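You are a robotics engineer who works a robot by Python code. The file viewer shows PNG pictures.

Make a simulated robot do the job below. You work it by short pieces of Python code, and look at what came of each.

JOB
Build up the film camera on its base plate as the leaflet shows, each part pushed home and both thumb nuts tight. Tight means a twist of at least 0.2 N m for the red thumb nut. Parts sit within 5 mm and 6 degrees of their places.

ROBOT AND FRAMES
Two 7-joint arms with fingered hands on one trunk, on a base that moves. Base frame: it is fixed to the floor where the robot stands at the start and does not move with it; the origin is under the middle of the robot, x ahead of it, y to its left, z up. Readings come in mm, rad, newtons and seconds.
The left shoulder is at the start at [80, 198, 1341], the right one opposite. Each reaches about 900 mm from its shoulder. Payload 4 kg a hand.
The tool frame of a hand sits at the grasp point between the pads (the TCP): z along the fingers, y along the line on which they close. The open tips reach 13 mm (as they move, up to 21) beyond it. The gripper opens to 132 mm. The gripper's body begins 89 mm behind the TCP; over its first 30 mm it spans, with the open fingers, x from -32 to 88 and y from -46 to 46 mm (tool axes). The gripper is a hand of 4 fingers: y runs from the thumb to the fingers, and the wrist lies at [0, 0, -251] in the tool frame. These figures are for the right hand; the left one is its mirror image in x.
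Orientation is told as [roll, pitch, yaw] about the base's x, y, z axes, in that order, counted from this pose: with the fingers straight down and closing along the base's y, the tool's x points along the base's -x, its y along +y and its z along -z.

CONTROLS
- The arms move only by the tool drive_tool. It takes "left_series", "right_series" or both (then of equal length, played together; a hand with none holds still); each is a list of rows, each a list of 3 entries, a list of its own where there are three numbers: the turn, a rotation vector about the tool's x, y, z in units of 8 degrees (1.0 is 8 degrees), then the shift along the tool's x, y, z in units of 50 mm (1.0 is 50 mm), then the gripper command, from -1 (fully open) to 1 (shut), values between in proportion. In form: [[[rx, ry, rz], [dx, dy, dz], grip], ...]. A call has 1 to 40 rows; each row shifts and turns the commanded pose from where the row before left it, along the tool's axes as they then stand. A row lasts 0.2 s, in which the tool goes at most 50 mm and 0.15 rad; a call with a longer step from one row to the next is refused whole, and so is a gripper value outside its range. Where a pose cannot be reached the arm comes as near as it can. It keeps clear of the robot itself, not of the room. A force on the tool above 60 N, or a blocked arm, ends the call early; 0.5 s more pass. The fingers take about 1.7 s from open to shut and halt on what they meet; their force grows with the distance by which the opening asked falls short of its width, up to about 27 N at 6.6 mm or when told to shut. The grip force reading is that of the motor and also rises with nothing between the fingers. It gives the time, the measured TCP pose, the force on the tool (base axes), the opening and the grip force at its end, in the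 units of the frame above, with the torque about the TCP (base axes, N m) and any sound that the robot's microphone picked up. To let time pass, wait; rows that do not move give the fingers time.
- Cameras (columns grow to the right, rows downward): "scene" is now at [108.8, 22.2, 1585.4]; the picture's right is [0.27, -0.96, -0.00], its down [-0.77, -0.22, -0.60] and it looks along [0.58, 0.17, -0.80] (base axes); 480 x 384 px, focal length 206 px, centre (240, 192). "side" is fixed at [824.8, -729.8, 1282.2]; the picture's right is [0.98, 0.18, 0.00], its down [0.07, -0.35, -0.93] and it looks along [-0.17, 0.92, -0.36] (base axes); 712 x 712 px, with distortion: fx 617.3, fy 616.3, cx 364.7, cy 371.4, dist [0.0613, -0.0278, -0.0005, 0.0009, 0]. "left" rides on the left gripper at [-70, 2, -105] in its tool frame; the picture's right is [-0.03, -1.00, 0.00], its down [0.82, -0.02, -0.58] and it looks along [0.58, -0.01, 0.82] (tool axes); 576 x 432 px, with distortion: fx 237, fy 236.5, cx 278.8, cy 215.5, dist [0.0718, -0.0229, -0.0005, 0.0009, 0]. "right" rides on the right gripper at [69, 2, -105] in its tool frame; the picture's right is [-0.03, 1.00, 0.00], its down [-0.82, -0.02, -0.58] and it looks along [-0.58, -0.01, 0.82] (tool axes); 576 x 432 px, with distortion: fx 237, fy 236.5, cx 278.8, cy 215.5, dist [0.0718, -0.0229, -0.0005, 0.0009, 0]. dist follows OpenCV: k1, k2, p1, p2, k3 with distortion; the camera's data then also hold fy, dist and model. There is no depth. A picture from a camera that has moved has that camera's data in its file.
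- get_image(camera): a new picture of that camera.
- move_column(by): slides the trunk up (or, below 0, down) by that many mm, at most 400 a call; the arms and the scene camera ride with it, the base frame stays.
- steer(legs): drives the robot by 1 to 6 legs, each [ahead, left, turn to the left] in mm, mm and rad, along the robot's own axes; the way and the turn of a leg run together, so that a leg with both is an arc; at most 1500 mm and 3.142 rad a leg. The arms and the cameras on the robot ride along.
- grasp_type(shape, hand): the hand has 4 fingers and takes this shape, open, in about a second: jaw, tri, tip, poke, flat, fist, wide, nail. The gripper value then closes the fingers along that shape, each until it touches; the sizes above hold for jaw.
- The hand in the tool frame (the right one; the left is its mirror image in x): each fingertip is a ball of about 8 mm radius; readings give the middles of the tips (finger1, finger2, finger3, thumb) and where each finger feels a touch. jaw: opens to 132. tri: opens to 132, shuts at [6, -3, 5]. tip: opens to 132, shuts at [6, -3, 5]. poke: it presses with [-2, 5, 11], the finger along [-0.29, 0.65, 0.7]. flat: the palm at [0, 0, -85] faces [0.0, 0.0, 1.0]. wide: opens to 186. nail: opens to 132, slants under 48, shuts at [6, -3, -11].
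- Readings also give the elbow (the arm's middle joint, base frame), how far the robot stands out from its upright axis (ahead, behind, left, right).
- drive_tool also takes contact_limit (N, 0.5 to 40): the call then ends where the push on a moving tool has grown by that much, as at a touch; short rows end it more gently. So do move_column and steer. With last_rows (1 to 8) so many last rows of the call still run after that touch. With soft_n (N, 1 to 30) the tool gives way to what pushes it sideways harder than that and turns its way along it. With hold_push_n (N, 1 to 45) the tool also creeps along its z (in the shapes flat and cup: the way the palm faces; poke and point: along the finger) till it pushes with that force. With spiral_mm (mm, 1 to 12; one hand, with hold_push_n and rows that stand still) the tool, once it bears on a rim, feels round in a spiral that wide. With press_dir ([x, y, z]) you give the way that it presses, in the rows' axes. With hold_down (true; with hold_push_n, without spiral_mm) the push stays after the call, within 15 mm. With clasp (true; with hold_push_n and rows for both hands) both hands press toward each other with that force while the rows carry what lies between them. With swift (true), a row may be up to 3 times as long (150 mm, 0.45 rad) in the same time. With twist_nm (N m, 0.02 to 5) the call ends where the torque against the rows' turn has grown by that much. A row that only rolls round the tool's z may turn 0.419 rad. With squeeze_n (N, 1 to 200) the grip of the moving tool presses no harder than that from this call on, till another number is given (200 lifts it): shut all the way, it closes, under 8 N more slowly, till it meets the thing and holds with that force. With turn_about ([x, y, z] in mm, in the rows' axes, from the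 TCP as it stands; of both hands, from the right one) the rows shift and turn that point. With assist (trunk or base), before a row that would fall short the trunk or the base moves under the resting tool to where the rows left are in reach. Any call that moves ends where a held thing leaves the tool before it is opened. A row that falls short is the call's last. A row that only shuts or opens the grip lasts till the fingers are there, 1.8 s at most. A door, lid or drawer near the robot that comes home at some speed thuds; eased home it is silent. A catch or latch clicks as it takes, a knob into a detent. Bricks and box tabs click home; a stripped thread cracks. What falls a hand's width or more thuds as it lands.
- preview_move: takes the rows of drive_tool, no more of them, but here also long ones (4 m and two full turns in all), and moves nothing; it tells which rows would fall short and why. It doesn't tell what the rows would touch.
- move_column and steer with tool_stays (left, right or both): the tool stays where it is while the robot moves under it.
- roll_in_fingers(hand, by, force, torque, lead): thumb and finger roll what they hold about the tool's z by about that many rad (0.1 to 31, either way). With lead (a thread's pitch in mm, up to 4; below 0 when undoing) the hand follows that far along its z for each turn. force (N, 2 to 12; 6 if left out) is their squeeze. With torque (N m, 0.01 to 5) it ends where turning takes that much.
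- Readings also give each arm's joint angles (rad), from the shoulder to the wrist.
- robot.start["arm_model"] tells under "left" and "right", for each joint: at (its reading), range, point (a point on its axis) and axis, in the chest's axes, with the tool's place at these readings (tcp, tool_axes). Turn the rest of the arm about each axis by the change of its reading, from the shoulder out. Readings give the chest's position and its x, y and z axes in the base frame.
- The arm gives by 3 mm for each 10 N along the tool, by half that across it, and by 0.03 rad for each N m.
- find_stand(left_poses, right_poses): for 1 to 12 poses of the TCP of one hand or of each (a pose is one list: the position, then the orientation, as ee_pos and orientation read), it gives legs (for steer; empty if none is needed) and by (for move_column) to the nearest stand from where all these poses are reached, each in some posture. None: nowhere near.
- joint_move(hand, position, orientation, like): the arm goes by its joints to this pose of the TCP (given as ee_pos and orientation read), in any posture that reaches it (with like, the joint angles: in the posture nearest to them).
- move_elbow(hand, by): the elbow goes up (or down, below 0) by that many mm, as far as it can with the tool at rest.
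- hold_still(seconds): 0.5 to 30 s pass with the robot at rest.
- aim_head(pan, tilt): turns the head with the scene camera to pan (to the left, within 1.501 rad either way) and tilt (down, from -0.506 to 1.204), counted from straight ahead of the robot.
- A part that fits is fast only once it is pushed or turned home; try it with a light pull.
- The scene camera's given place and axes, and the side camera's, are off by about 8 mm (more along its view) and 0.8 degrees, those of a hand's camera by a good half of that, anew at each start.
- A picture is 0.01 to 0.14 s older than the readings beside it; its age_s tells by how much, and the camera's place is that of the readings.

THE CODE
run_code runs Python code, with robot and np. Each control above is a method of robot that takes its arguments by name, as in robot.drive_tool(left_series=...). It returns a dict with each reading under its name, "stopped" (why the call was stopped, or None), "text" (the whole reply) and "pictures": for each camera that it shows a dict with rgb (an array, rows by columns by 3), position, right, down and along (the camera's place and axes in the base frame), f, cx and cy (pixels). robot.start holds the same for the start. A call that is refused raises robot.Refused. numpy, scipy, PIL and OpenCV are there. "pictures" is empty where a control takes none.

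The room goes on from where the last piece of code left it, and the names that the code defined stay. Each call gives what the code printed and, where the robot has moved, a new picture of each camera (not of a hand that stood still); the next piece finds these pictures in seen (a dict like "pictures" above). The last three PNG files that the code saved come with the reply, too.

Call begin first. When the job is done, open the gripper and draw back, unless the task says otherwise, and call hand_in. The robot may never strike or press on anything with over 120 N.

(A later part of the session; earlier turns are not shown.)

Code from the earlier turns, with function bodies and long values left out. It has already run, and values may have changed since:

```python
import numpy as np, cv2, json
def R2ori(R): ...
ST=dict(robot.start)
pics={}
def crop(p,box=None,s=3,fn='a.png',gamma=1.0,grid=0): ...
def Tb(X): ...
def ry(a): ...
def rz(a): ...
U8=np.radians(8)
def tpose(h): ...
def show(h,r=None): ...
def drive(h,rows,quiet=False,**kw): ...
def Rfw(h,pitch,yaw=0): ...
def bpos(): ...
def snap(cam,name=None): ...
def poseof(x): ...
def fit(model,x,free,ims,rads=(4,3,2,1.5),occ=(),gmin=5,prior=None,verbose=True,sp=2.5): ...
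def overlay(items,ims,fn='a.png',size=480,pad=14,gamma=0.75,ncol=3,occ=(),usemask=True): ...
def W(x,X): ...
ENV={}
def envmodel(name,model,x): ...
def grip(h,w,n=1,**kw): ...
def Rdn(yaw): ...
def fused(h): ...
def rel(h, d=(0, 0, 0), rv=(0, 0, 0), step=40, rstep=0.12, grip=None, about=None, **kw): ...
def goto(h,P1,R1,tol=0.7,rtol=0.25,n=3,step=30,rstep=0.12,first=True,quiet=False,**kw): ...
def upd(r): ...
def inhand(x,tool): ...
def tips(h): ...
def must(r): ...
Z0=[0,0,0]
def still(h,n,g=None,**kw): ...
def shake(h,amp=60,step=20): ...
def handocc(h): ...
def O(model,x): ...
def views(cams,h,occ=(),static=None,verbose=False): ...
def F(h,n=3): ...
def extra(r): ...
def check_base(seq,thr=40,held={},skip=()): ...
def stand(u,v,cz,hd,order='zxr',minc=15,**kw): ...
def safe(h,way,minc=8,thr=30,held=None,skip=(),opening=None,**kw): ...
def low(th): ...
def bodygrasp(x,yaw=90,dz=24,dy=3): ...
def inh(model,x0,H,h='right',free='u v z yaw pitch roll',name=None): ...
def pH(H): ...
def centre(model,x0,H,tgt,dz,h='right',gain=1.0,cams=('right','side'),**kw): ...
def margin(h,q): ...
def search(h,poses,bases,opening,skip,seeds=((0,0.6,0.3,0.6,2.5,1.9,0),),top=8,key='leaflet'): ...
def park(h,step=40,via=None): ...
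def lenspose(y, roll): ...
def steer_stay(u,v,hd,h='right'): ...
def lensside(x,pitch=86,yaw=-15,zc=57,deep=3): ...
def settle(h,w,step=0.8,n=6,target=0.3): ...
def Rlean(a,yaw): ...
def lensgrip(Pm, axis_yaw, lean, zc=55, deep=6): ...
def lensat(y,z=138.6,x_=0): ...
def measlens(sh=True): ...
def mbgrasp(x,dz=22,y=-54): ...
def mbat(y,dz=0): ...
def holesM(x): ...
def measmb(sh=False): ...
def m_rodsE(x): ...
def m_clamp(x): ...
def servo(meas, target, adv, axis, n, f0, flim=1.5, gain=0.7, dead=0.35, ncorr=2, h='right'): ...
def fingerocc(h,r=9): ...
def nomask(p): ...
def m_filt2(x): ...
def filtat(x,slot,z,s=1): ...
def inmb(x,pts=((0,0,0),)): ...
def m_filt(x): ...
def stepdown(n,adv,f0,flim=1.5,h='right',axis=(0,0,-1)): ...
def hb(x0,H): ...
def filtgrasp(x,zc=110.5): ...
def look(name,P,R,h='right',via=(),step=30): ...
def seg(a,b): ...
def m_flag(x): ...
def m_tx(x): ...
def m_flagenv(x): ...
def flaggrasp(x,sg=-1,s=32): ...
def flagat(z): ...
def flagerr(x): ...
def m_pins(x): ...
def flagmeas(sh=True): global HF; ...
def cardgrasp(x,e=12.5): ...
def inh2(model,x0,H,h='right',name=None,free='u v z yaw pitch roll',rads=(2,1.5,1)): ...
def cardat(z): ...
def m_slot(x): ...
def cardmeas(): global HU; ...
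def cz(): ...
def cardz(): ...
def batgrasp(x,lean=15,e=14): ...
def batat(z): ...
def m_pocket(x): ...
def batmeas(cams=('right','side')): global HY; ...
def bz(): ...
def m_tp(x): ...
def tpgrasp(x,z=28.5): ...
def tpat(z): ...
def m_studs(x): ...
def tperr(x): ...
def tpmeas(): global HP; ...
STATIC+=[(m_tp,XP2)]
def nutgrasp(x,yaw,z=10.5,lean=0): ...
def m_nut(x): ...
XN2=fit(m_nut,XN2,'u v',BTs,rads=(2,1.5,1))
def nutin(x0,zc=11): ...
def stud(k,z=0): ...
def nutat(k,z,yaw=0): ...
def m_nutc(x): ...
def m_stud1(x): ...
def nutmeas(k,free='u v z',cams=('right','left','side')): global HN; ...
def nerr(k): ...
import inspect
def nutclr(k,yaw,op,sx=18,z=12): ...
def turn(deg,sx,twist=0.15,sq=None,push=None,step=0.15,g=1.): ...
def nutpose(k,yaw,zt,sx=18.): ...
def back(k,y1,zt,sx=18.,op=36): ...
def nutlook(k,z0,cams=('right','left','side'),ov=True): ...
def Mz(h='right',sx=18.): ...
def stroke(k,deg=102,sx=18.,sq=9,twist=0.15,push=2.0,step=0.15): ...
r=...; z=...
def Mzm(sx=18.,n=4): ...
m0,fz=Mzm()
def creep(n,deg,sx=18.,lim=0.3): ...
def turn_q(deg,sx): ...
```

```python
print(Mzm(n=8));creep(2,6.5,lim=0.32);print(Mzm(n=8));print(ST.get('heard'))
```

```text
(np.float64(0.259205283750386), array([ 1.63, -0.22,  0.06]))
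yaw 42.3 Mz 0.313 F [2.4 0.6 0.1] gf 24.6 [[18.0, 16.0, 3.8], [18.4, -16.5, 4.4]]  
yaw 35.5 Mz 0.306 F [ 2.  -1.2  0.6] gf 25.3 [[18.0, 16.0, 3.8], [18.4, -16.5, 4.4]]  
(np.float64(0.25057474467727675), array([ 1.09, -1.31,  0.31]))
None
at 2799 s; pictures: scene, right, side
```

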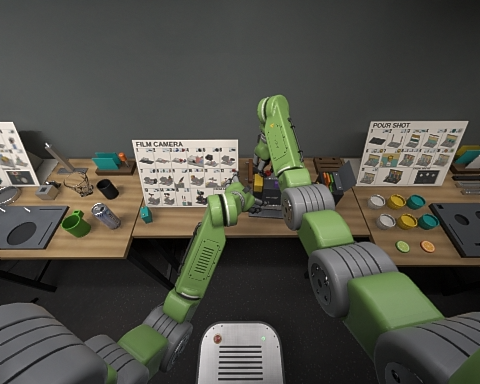

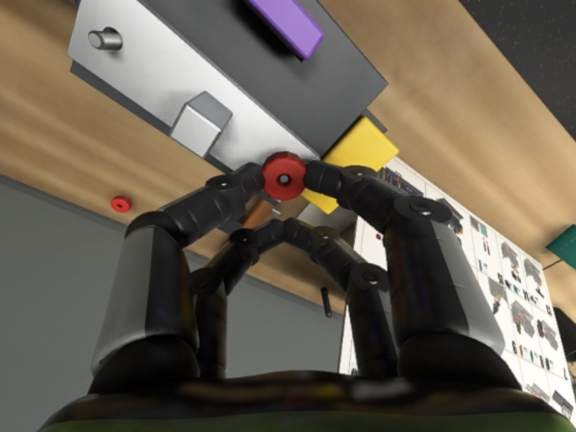

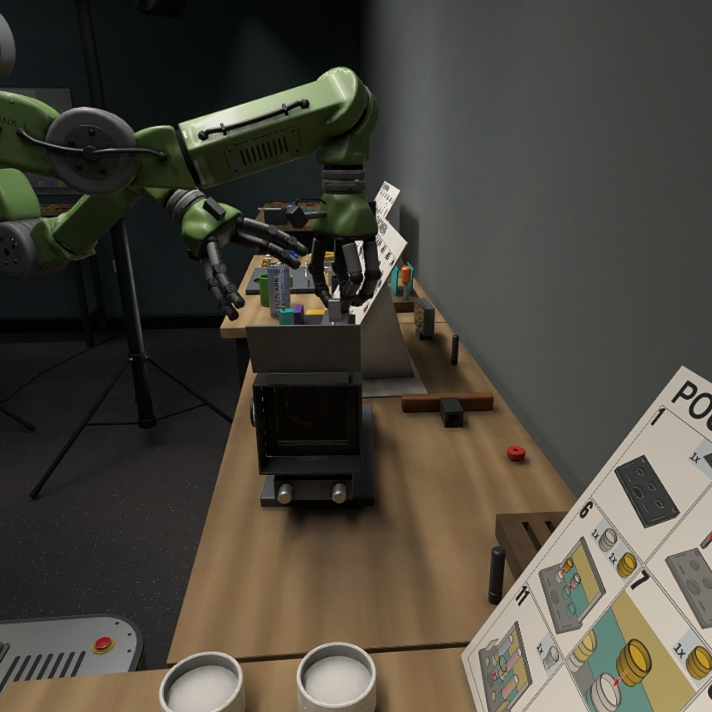

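```python
must(grip('right',38,2,quiet=True));still('right',2);print(Mzm(n=3))
XN1F=nutlook('s2',0)
must(rel('right',[0,0,60],step=15))
XN1=dict(XN1F);envmodel('nut1',m_nutc,XN1);STATIC.append(O(m_nutc,XN1))
print(XN2,ENV['handle'],ENV['nut2'])
```

```text
right T-pos [ 636.53  -58.32 1063.6 ] ori [ 0.06 -0.11 34.89] F [ 0.18 -0.47  0.8 ] M [ 0.02  0.   -0.01] open 37.0 gf 0.1 q [-0.17  0.85  0.25  0.76  2.26  2.35  0.25] 
(np.float64(-0.006237760192059814), array([-0.21, -0.11, -0.1 ]))
nut [ 622.3  -68.2 1046.5] over plate -0.2 in tool [18.3  0.2 16.2]
right T-pos [ 634.79  -56.06 1122.7 ] ori [ 0.06 -0.11 34.89] F [1.14 0.71 0.3 ] M [-0.01 -0.03  0.02] open 37.0 gf 0.1 q [-0.17  0.85  0.38  0.72  2.13  2.54  0.12] 
{'u': 863.1898209537272, 'v': -186.45088779749076, 'z': 859.5, 'h': 14.934283244082305, 'r': 12.032253470532831, 'ri': 3.53240629767625, 'z0': 5.322698054980848} [(array([0., 0., 0.]), array([[1., 0., 0.],
       [0., 1., 0.],
       [0., 0., 1.]]), array([728. , -24. , 859.5]), array([876.,   6., 886.])), (array([0., 0., 0.]), array([[1., 0., 0.],
       [0., 1., 0.],
       [0., 0., 1.]]), array([790. , -76. , 859.5]), array([822., -20., 888.])), (array([0., 0., 0.]), array([[1., 0., 0.],
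       [0., 1., 0.],
       [0., 0., 1.]]), array([850. ,   0. , 865.5]), array([863.,  23., 880.])), (array([0., 0., 0.]), array([[1., 0., 0.],
       [0., 1., 0.],
       [0., 0., 1.]]), array([738. ,   0. , 865.5]), array([752.,  20., 880.]))] [(array([ 863.2 , -186.33,  859.5 ]), array([[1., 0., 0.],
       [0., 1., 0.],
       [0., 0., 1.]]), array([-11.92, -11.92,   0.  ]), array([11.92, 11.92, 14.69]))]
at 2803 s; pictures: scene, right, side, a.png
```

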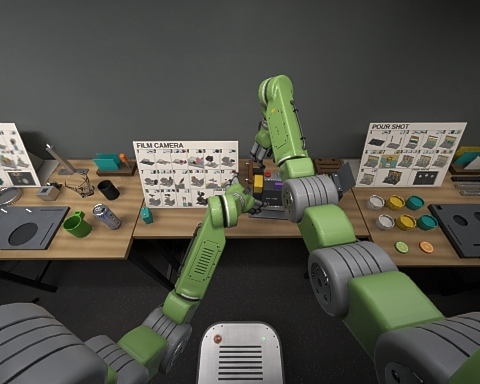

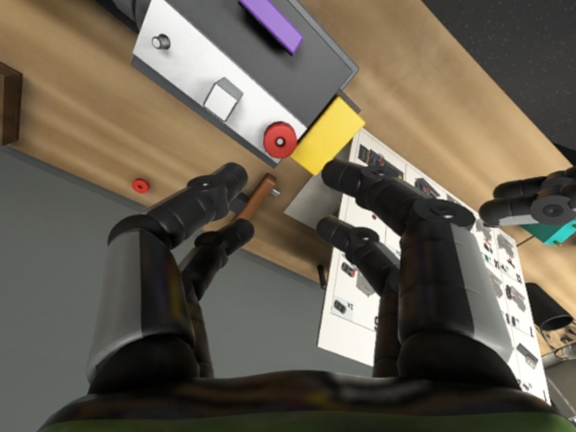

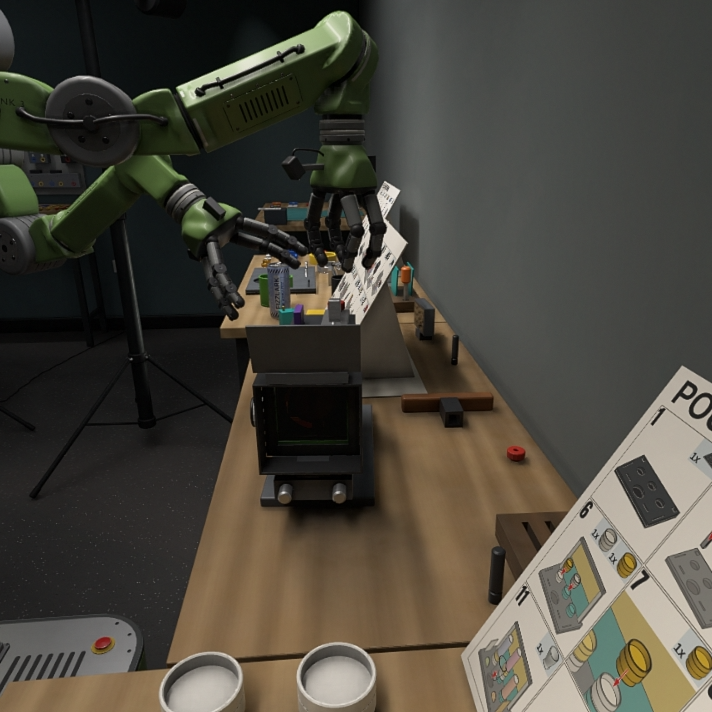

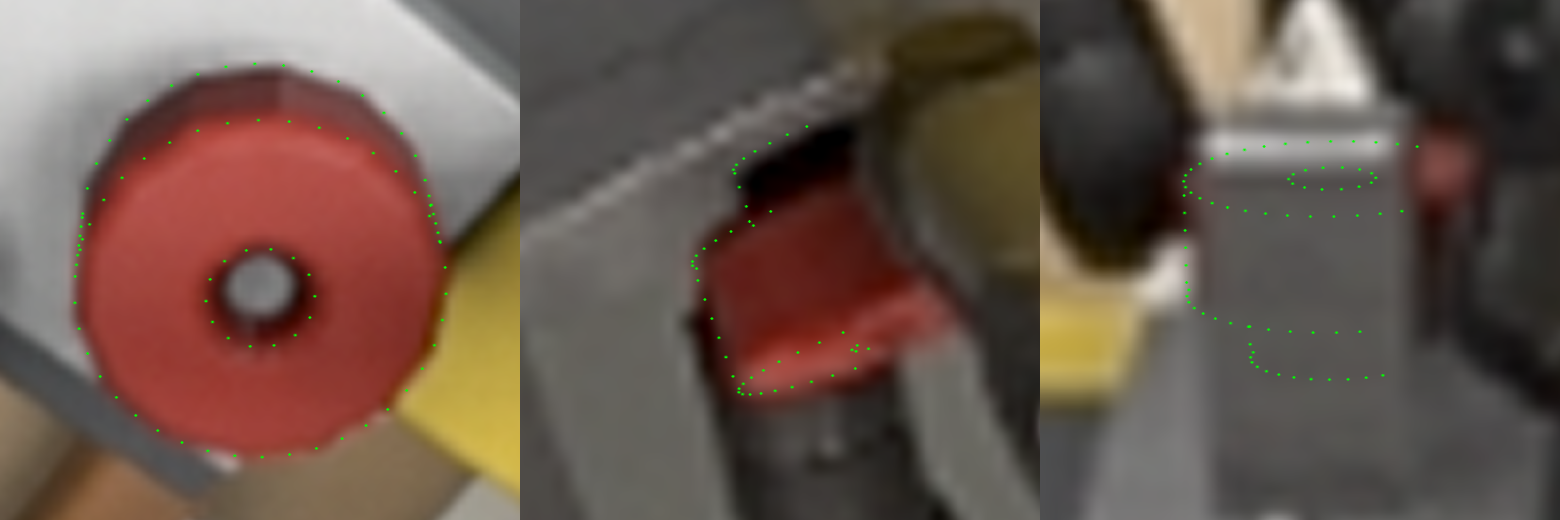

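```python
park('left',via=[([420,220,1130],Rfw('left',45,-15))])
def nutgrasp2(x,yaw,z=11.5,lean=0):
    R=rz(yaw)@ry(-lean)@Rdn(0);return W(x,[0,0,z])-R@[-18,0,5],R
for lean in (0,5,8):
    P,R=nutgrasp2(XN2,0,lean=lean);print('lean',lean,P,R[:,2])
    search('right',[(P+[0,0,120],R),(P,R)],[(u,v,cz,0) for u in(150,172,190) for v in(-60,0,40) for cz in(1400,1425)],36,('table','nut2'),key='wall',top=3)
```

```text
check left IKfail [] near {} q_end [ 0.44 -0.5   0.99  2.08  2.19  2.6   0.4 ]
lean 0 [ 845.19 -186.45  876.  ] [ 0.  0. -1.]
(190, 0, 1400, 0) {'wall': 11, 'apron': 32} 0.23 [-0.02  0.68  0.4   0.7   2.36  2.22  0.8 ] [-0.02  0.88  0.    0.53  2.63  1.69  1.08]
(190, 40, 1400, 0) {'wall': 11, 'apron': 32} 0.23 [0.05 0.68 0.4  0.69 2.36 2.21 0.74] [0.05 0.88 0.   0.52 2.63 1.68 1.01]
(190, -60, 1400, 0) {'wall': 11, 'apron': 32} 0.21 [-0.12  0.71  0.37  0.69  2.37  2.2   0.92] [-0.12  0.94 -0.05  0.48  2.65  1.64  1.2 ]
lean 5 [ 844.82 -186.45  874.41] [ 0.09  0.   -1.  ]
(190, -60, 1400, 0) {'wall': 22, 'apron': 29} 0.24 [-0.13  0.58  0.43  0.81  2.38  2.16  0.94] [-0.13  0.72  0.1   0.67  2.62  1.69  1.19]
(190, 0, 1400, 0) {'wall': 22, 'apron': 29, 'body': 39} 0.24 [-0.02  0.56  0.46  0.82  2.38  2.18  0.83] [-0.02  0.68  0.14  0.7   2.62  1.71  1.07]
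(190, 40, 1400, 0) {'wall': 22, 'apron': 29, 'body': 35, 'topplate': 37} 0.23 [0.05 0.56 0.47 0.81 2.39 2.17 0.76] [0.05 0.68 0.14 0.69 2.63 1.7  1.  ]
lean 8 [ 844.67 -186.45  873.45] [ 0.14  0.   -0.99]
(190, -60, 1400, 0) {'wall': 30, 'apron': 27} 0.24 [-0.13  0.52  0.46  0.88  2.39  2.13  0.96] [-0.13  0.62  0.16  0.75  2.62  1.67  1.2 ]
(190, 0, 1400, 0) {'wall': 30, 'apron': 27, 'body': 30, 'topplate': 38} 0.24 [-0.02  0.49  0.49  0.89  2.4   2.14  0.85] [-0.02  0.59  0.18  0.77  2.63  1.69  1.08]
(190, 40, 1400, 0) {'wall': 30, 'apron': 27, 'body': 26, 'card': 38, 'topplate': 30} 0.22 [0.05 0.49 0.49 0.88 2.41 2.14 0.78] [0.05 0.59 0.19 0.76 2.64 1.68 1.01]
at 2806 s; pictures: scene, left, side
```

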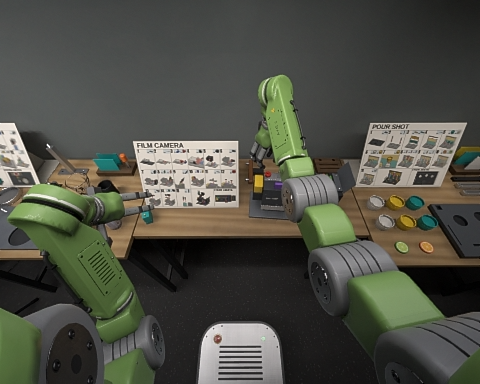

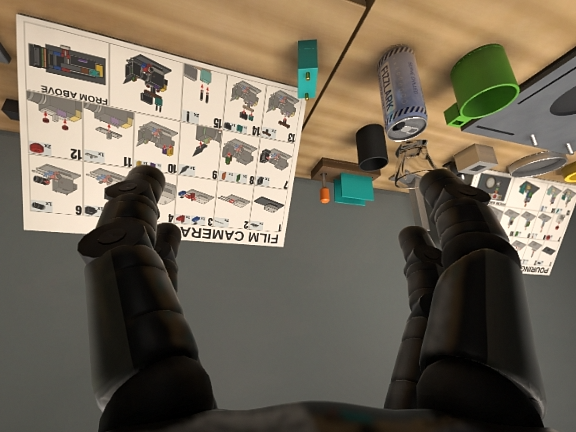

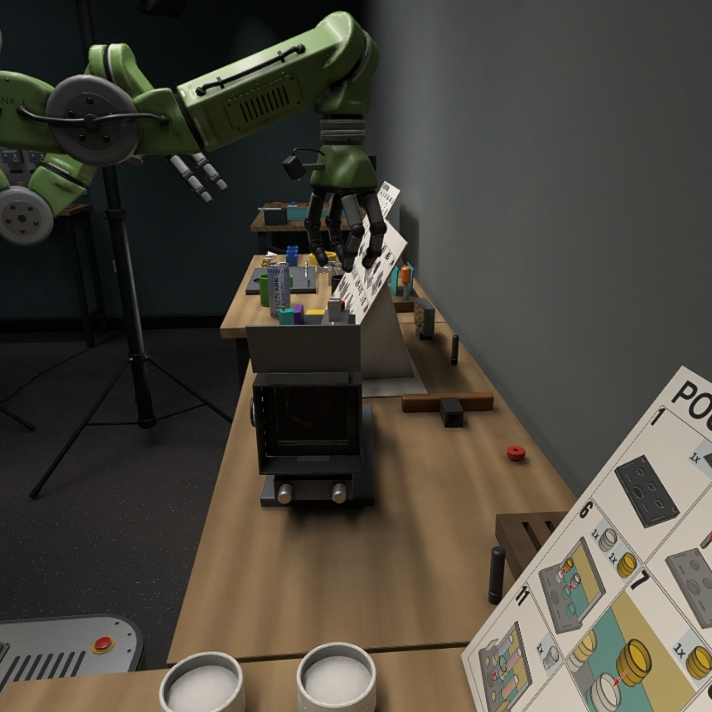

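```python
Pg,Rg=nutgrasp2(XN2,0,z=12.5,lean=2)
safe('right',[([590,-90,1135],Rg)],step=25)
stand(180,-60,1423,0,'x');show('right')
```

```text
check right IKfail [] near {} q_end [-0.12  0.51  0.75  0.83  1.85  2.85  0.4 ]
right T-pos [ 590.58  -91.8  1135.5 ] ori [-0.23 -1.89  0.17] F [-0.22 -0.04 -0.2 ] M [ 0.01  0.01 -0.02] open 37.0 gf 0.0 q [-0.12  0.47  0.87  0.7   1.99  2.69  0.55] 
base check {}
stand (array([177.55, -54.52,   0.  ]), np.float64(0.0)) 1432.8
right T-pos [ 800.8  -189.65 1139.  ] ori [-0.23 -1.78  0.17] F [ 0.78 -0.54  0.7 ] M [ 0.03 -0.04 -0.02] open 37.0 gf 0.0 q [-0.12  0.47  0.89  0.69  1.98  2.7   0.54]
at 2811 s; pictures: scene, right, left, side
```

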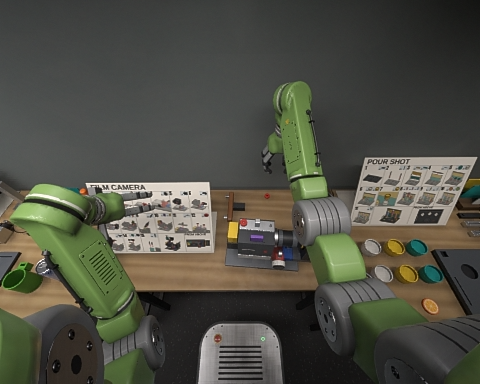

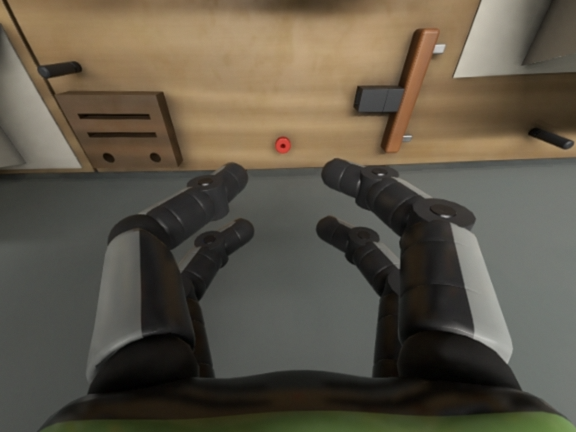

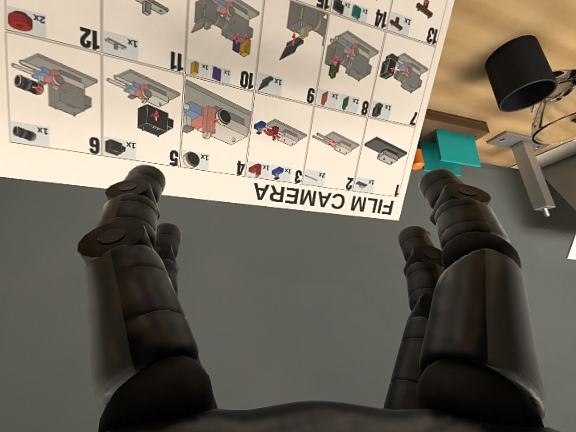

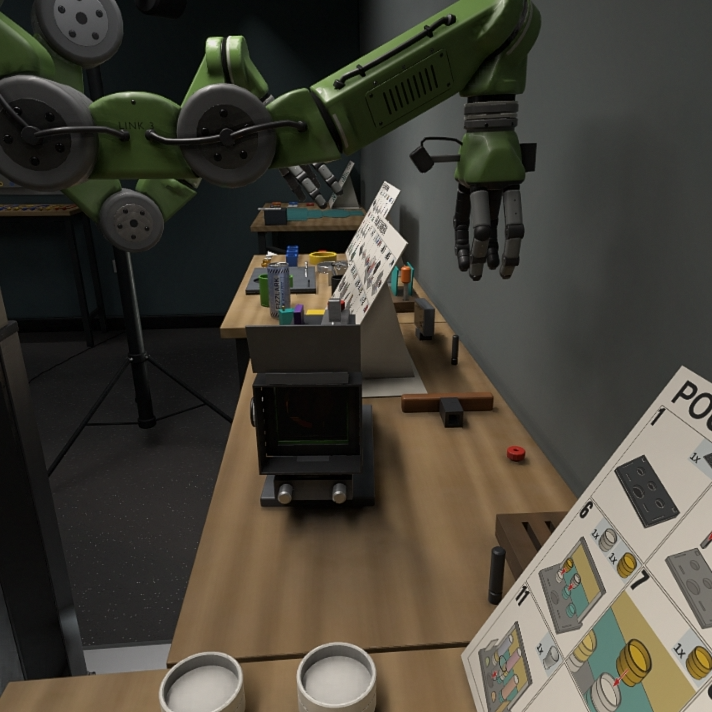

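```python
snap('right','HD0')
safe('right',[([810,-186,1000],Rg)],step=30,quiet=True);still('right',2,quiet=True);snap('right','HD1')
safe('right',[(Pg+[-8,0,50],Rg)],step=20,skip=('nut2',));still('right',2,quiet=True)
p=nomask(snap('right','N2a'));ps=snap('side')
x=fit(m_nut,XN2,'u v',[p,pics['HD1']],rads=(3,2,1.5,1),verbose=False);print(x);overlay([(m_nut,x)],[p,pics['HD1'],ps],size=400)
crop(ps,(400,200,640,500),4,'b.png',gamma=0.7)
```

```text
check right IKfail [] near {} q_end [-0.12  0.53  0.41  0.87  2.35  2.21  0.91]
check right IKfail [] near {'wall': (23, 0, 'cam')} q_end [-0.12  0.81  0.09  0.57  2.61  1.73  1.15]
right T-pos [ 837.36 -186.88  927.  ] ori [ 0.29 -2.23 -0.4 ] F [ 0.14 -0.25  0.2 ] M [ 0.   -0.03  0.  ] open 37.0 gf 0.1 q [-0.12  0.77  0.13  0.61  2.59  1.77  1.15] 
{'u': 863.8920842275185, 'v': -185.54744978806298, 'z': 859.5, 'h': 14.934283244082305, 'r': 12.032253470532831, 'ri': 3.53240629767625, 'z0': 5.322698054980848}
at 2815 s; pictures: scene, right, side, a.png, b.png
```

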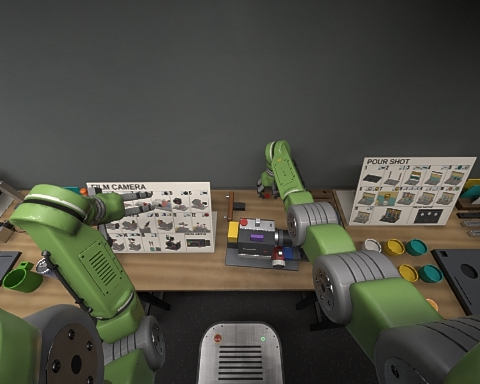

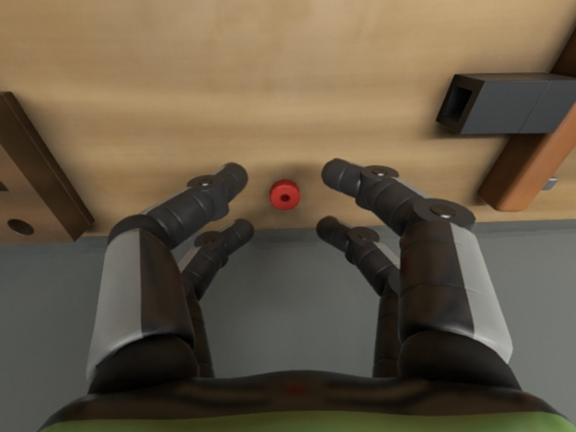

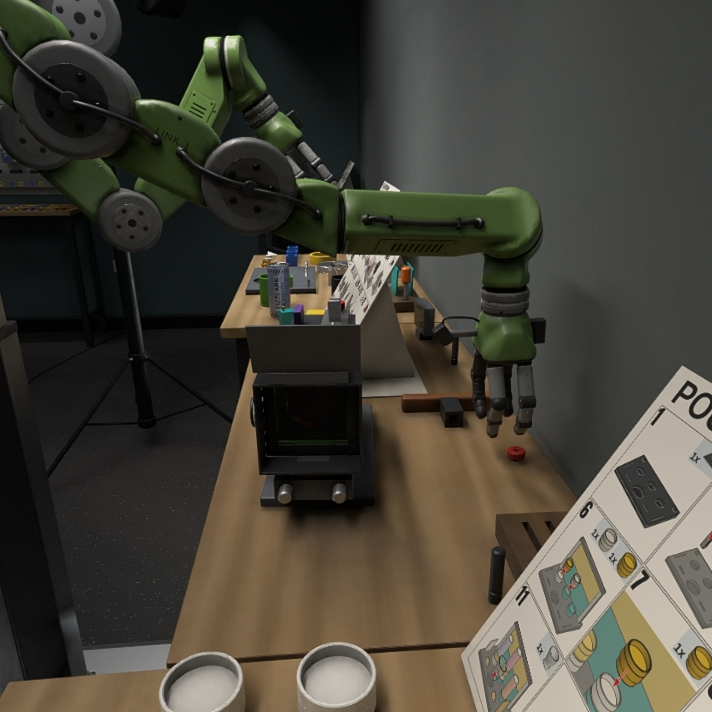

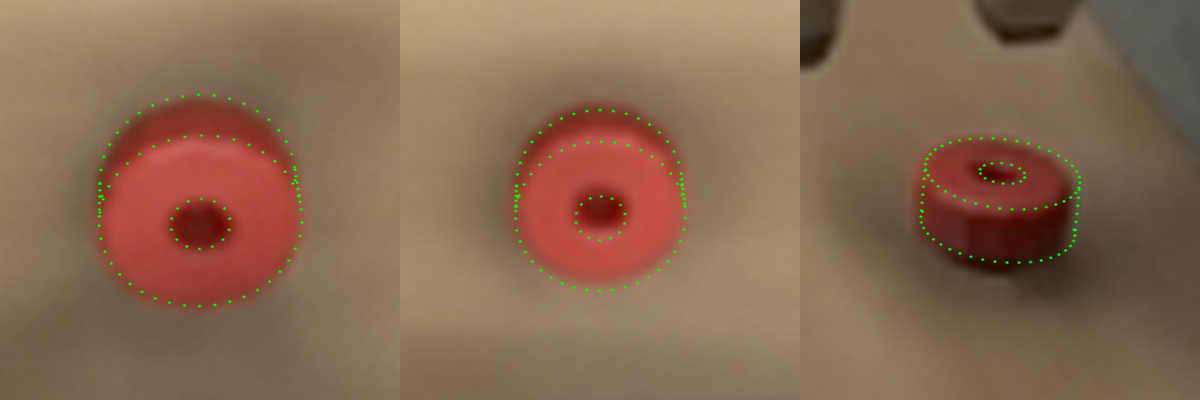

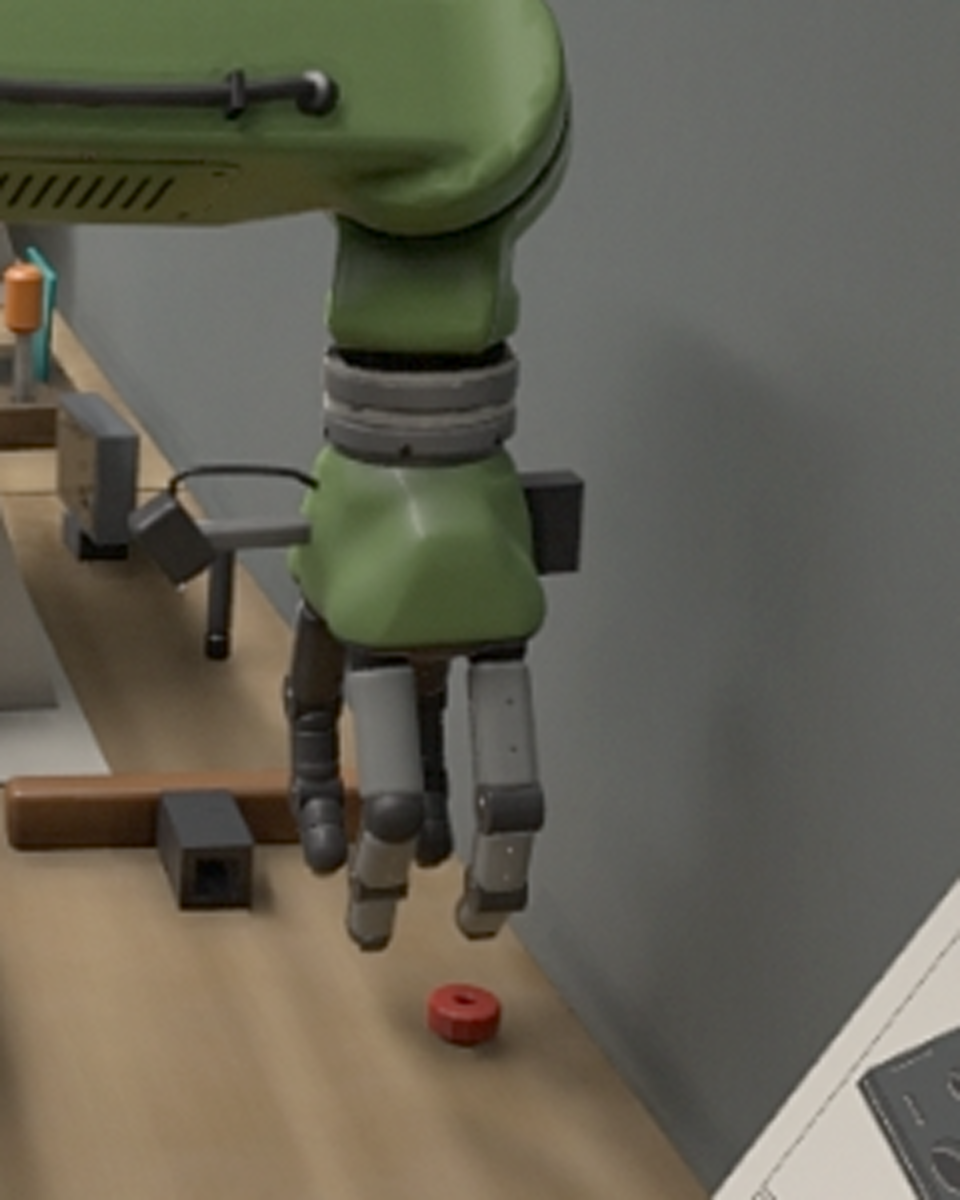

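```python
XN2=x;Pg,Rg=nutgrasp2(XN2,0,z=12.8,lean=2)
f0=F('right')
goto('right',Pg+[0,0,20],Rg,step=10);print(F('right')-f0)
x,c,p=nutin(XN2,12.8);XN2=x;Pg,Rg=nutgrasp2(XN2,0,z=12.8,lean=2)
goto('right',Pg+[0,0,3],Rg,step=5,contact_limit=4);print(F('right')-f0)
goto('right',Pg,Rg,step=2,contact_limit=4,tol=0.6);print(F('right')-f0)
x,c,p=nutin(XN2,12.8);overlay([(m_nut,x)],[p],size=500,pad=40)
```

```text
>> right hand out of reach, approached as far as the arm can: row 1 (row 1: the arm is stretched; short by 3.0 mm and 0.0 rad)
right at [ 844.67 -185.96  897.43] err [ 1.06  0.42 -0.76] [-0.03 -0.06  0.28] F [-0.33 -0.43 -0.2 ] q [-0.12  1.1  -0.15  0.28  2.73  1.41  1.29] chestz 1431.8
[-0.04 -0.01  0.31]
nut in tool [-18.13   0.57  25.65]
  >> right hand out of reach, approached as far as the arm can: row 2 (row 2: the arm is stretched; short by 6.0 mm and 0.0 rad)
right at [ 843.78 -185.98  893.39] err [  1.75   0.53 -13.72] [-0.06 -0.09  0.31] F [0.37 0.21 0.  ] q [-0.12  1.08 -0.16  0.32  2.73  1.43  1.28] chestz 1432.4
[ 0.18 -0.27  0.14]
  >> right hand out of reach, approached as far as the arm can: row 4 (row 4: the arm is stretched; short by 4.0 mm and 0.0 rad)
right at [ 842.39 -186.03  888.67] err [  3.14   0.58 -12.  ] [-0.02  0.31  0.29] F [-0.15 -0.16 -0.5 ] q [-0.12  1.07 -0.15  0.32  2.74  1.41  1.29] chestz 1431.9
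[-0.18 -0.    0.22]
nut in tool [-19.89   0.37  17.18]
at 2826 s; pictures: scene, right, side, a.png
```

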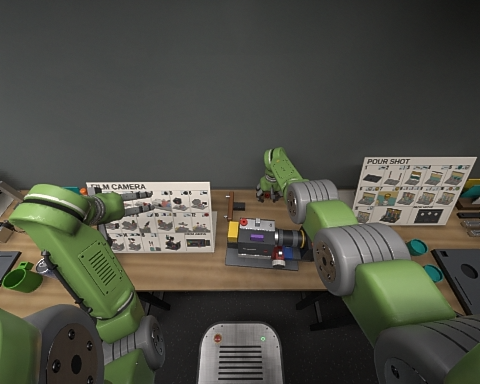

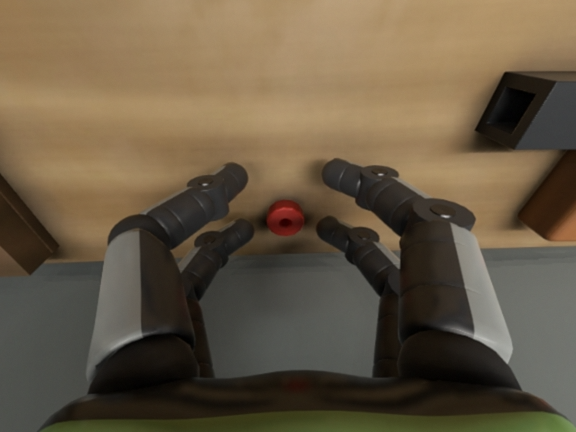

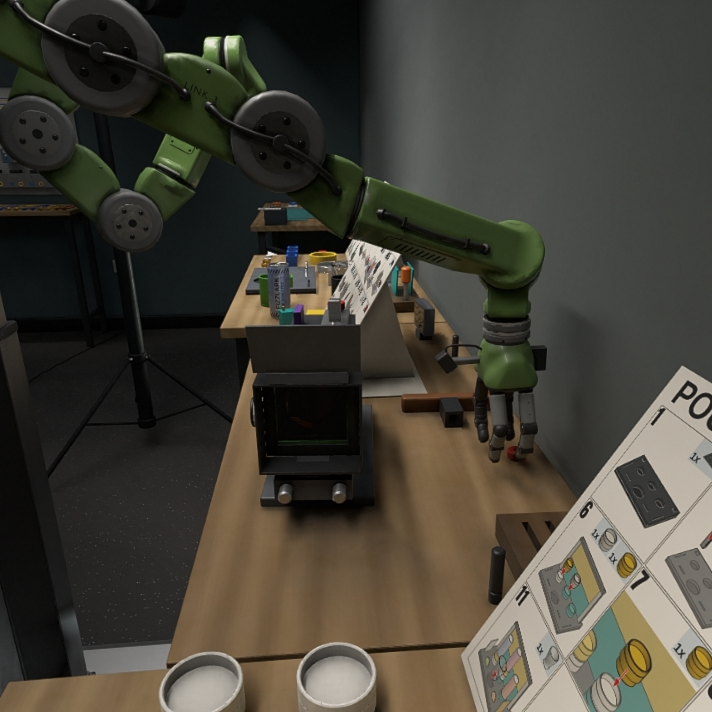

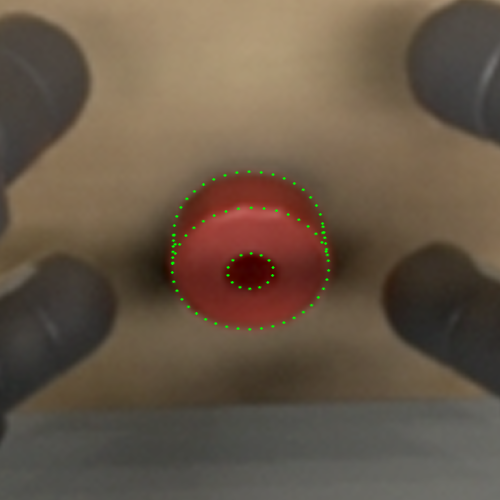

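```python
must(rel('right',[-6,0,30],step=10))
b,h0=bpos();w=check_base([(b[0],b[1],1385,h0)],skip=('table','nut2'))
search('right',[(Pg+[0,0,40],Rg),(Pg,Rg)],[(b[0],b[1],1385,0)],36,('table','nut2'),key='wall')
if all(v>20 for k,v in w.items() if k[0]=='left'):
    r=upd(robot.move_column(by=-45,tool_stays='right'));extra(r);show('right',r);print(ST['chest position'])
goto('right',Pg+[0,0,12],Rg,step=8);print(F('right')-f0)
x,c,p=nutin(XN2,12.8);XN2=x;Pg,Rg=nutgrasp2(XN2,0,z=12.8,lean=2)
```

```text
right T-pos [ 835.8  -186.53  920.7 ] ori [ 0.06 -2.29 -0.4 ] F [ 0.16 -0.15 -0.2 ] M [-0.03 -0.02  0.02] open 37.0 gf 0.0 q [-0.12  0.8   0.05  0.64  2.6   1.74  1.16] 
base check {('right', 'wall'): 28, ('right', 'apron'): 27}
(np.float64(177.36255308331076), np.float64(-54.465261991197366), 1385, 0) {'wall': 15, 'apron': 33} 0.23 [-0.11  0.8   0.16  0.62  2.54  1.87  1.09] [-0.11  0.91  0.01  0.51  2.64  1.66  1.18]
right T-pos [ 835.43 -186.74  916.4 ] ori [ 0.06 -2.41 -0.23] F [-0.12 -0.07  0.1 ] M [-0.   -0.01 -0.01] open 37.0 gf 0.1 q [-0.12  0.74  0.13  0.77  2.51  1.94  1.06] 
[187.0, -4.8, 1391.1]
right at [ 844.47 -186.38  887.93] err [1.07 0.94 0.74] [0.15 0.12 0.27] F [0.07 0.6  0.1 ] q [-0.12  0.87  0.    0.62  2.6   1.75  1.15] chestz 1391.1
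[ 0.15 -0.57  0.16]
nut in tool [-18.17   1.34  16.31]
at 2835 s; pictures: scene, left, side
```

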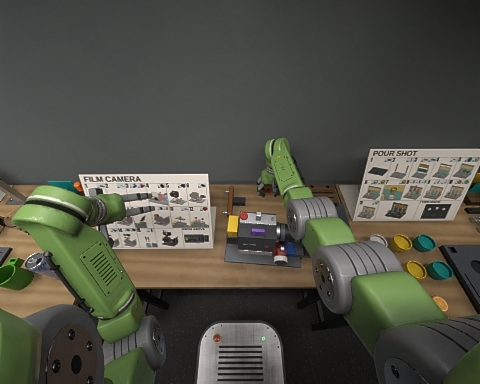

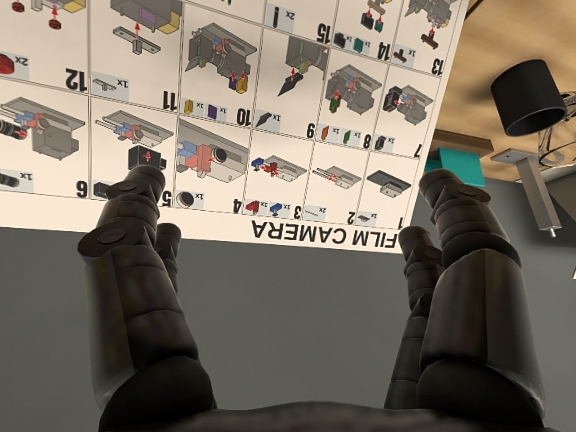

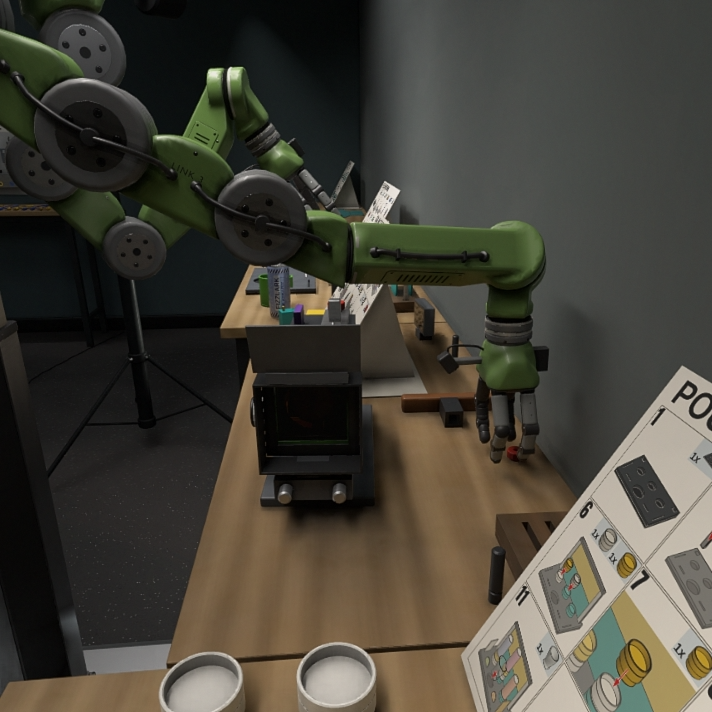

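```python
goto('right',Pg+[0,0,3],Rg,step=5,contact_limit=4);print(F('right')-f0)
goto('right',Pg,Rg,step=2,contact_limit=4,tol=0.7);print(F('right')-f0)
x,c,p=nutin(XN2,12.8)
if abs(c[0]+18)<1.6 and abs(c[1])<2 and c[2]<7.5:
    grip('right',None,3,squeeze_n=7);tips('right');print(F('right')-f0)
    must(rel('right',[0,0,25],step=5));tips('right')
    p=nomask(snap('right'));ps=snap('side');crop(p,(220,160,350,270),7,'a.png');crop(ps,(470,380,570,480),8,'b.png',gamma=0.7)
```

```text
right at [ 845.64 -184.32  879.06] err [-0.57 -0.86  0.61] [-0.13 -0.2   0.02] F [-0.63 -0.03 -0.1 ] q [-0.12  0.92 -0.04  0.57  2.63  1.69  1.18] chestz 1391.1
[-0.    0.09  0.55]
right at [ 844.86 -185.19  877.25] err [ 0.21  0.02 -0.58] [-0.11  0.17  0.07] F [ 0.01 -0.32  0.  ] q [-0.12  0.91 -0.04  0.58  2.63  1.68  1.18] chestz 1391.1
[-0.19 -0.09  0.  ]
nut in tool [-17.5   -0.48   5.62]
right T-pos [ 844.08 -184.84  878.  ] ori [ 0.11 -2.12 -0.17] F [-0.26  0.18 -0.5 ] M [ 0.01 -0.03  0.02] open 4.5 gf 7.2 q [-0.12  0.91 -0.04  0.58  2.63  1.68  1.18] 
tips [[17.5, 6.7, 5.2], [-18.2, 19.9, 4.8], [-17.9, -15.9, 5.1], [18.4, -3.4, 5.5]] touch [None, [-16.6, 12.5, 4.8], [-18.9, -10.3, 5.1], None]
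[ 0.12 -0.05  0.11]
right T-pos [ 845.21 -185.99  902.4 ] ori [ 0.11 -2.23 -0.17] F [-0.38  0.11  0.  ] M [-0.04 -0.04 -0.01] open 4.3 gf 6.9 q [-0.12  0.83  0.05  0.67  2.57  1.82  1.11] 
tips [[17.5, 6.7, 5.2], [-18.2, 19.9, 4.8], [-17.9, -15.9, 5.1], [18.4, -3.4, 5.5]] touch [None, [-17.0, 13.0, 4.6], [-19.0, -10.4, 4.8], None]
at 2847 s; pictures: scene, right, side, a.png, b.png
```

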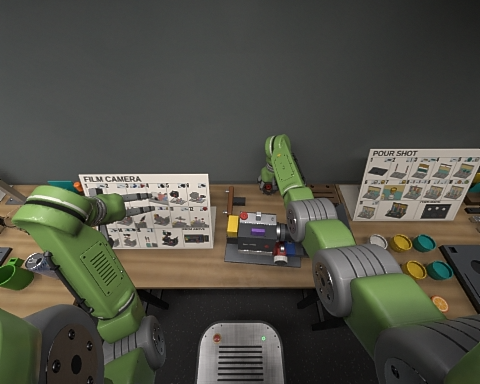

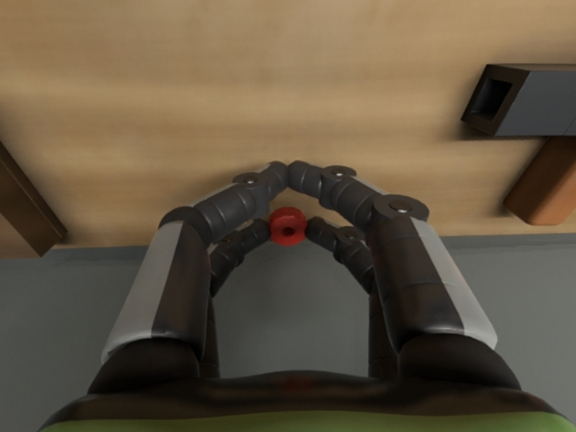

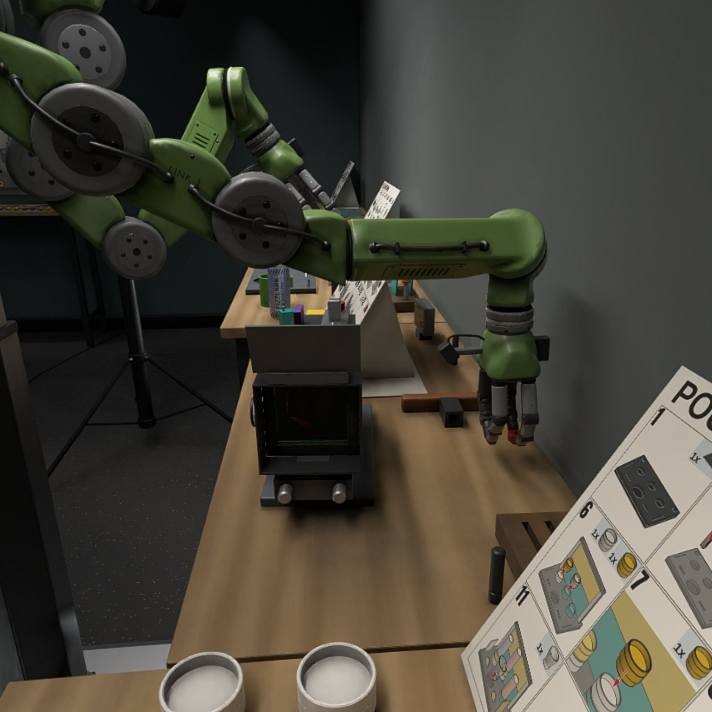

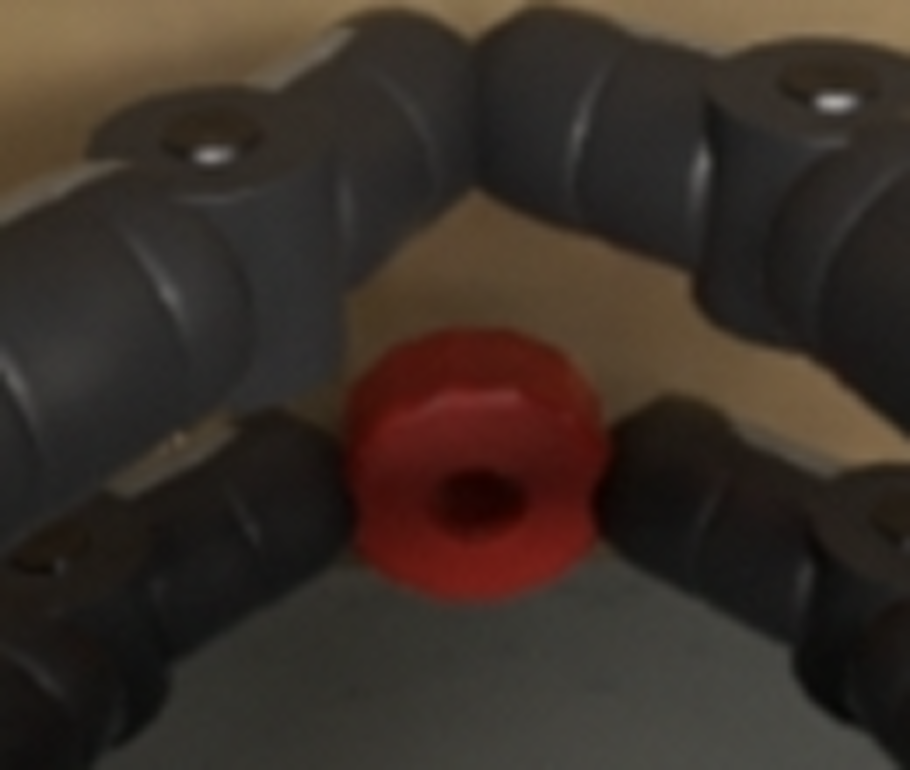

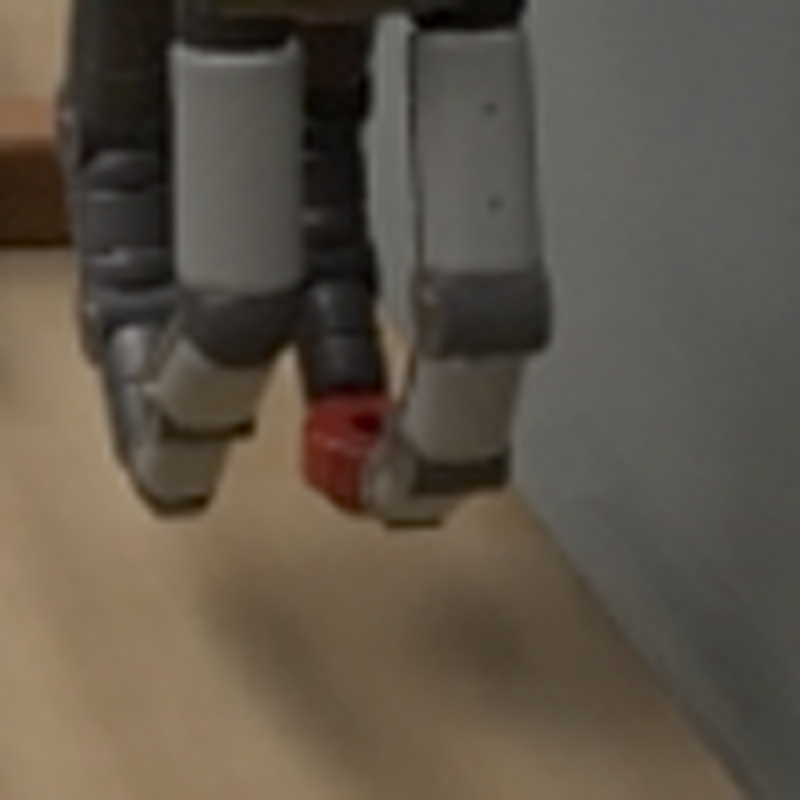

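```python
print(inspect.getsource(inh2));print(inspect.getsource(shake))
Pt,Rt=fused('right');xg=dict(XN1,u=0,v=0,z=0,yaw=0,pitch=0,roll=0);p_=Pt+Rt@[-18,1.2,18.4];xg.update(u=p_[0],v=p_[1],z=p_[2])
def nh(xg):
    p=nomask(snap('right'));ps=snap('side');_,oc=views(['right'],'right')
    x=fit(m_nutc,xg,'u v z pitch roll',[p,ps],occ=oc[:1],rads=(3,2,1.5,1),prior=dict(u=2,v=2,z=2,pitch=3,roll=3),verbose=False)
    H=inhand(x,p['tool']);print(H[0].round(2),np.degrees(poseof(x)[1][:2,2]).round(1));overlay([(m_nutc,x)],[p,ps],size=500,occ=oc[:1]);return x,H
x,HN2=nh(xg)
for d in ([0,0,8],[0,0,-8],[-8,0,0],[8,0,0],[0,10,0],[0,-10,0]): must(rel('right',d,step=10,quiet=True))
x,HN2=nh(hb(XN1,HN2));tips('right')
```

```text
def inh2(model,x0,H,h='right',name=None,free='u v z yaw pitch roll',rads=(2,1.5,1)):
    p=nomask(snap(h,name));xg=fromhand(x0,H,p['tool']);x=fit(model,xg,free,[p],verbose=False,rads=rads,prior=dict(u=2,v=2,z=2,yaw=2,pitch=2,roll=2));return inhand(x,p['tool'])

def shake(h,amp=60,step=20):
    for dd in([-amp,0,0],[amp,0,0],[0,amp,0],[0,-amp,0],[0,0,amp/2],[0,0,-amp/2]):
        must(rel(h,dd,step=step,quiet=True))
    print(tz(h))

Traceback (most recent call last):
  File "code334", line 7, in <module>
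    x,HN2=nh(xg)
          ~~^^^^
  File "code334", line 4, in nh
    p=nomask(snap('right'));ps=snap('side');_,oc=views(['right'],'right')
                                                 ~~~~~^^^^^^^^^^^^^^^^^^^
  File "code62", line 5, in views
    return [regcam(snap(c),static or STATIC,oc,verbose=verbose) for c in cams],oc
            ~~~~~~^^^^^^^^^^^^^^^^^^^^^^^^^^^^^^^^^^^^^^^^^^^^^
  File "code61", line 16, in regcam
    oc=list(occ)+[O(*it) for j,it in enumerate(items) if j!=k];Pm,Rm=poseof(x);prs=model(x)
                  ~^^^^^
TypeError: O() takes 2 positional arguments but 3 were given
at 2847 s; pictures: none, as the robot has not moved
```

```python
STATIC[-1]=(m_nutc,XN1);print(STATIC[-2][0].__name__)
def nh(xg):
    p=nomask(snap('right'));ps=snap('side');oc=[handocc('right')] if not isinstance(handocc('right'),list) else handocc('right')
    x=fit(m_nutc,xg,'u v z pitch roll',[p],rads=(3,2,1.5,1),prior=dict(u=2,v=2,z=1,pitch=3,roll=3),verbose=False)
    H=inhand(x,p['tool']);print(H[0].round(2),np.degrees(poseof(x)[1][:2,2]).round(1));overlay([(m_nutc,x)],[p,ps],size=500);return x,H
x,HN2=nh(xg)
for d in ([0,0,8],[0,0,-8],[-8,0,0],[8,0,0],[0,10,0],[0,-10,0]): must(rel('right',d,step=10,quiet=True))
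x,HN2=nh(hb(XN1,HN2));tips('right')
```

```text
m_tp
[-18.36   1.58  18.92] [-1.5  1.2]
[-18.5    1.51  19.17] [-1.3  0.8]
tips [[17.5, 6.7, 5.2], [-18.2, 19.9, 4.8], [-17.9, -15.9, 5.1], [18.4, -3.4, 5.5]] touch None
at 2851 s; pictures: scene, side, a.png
```

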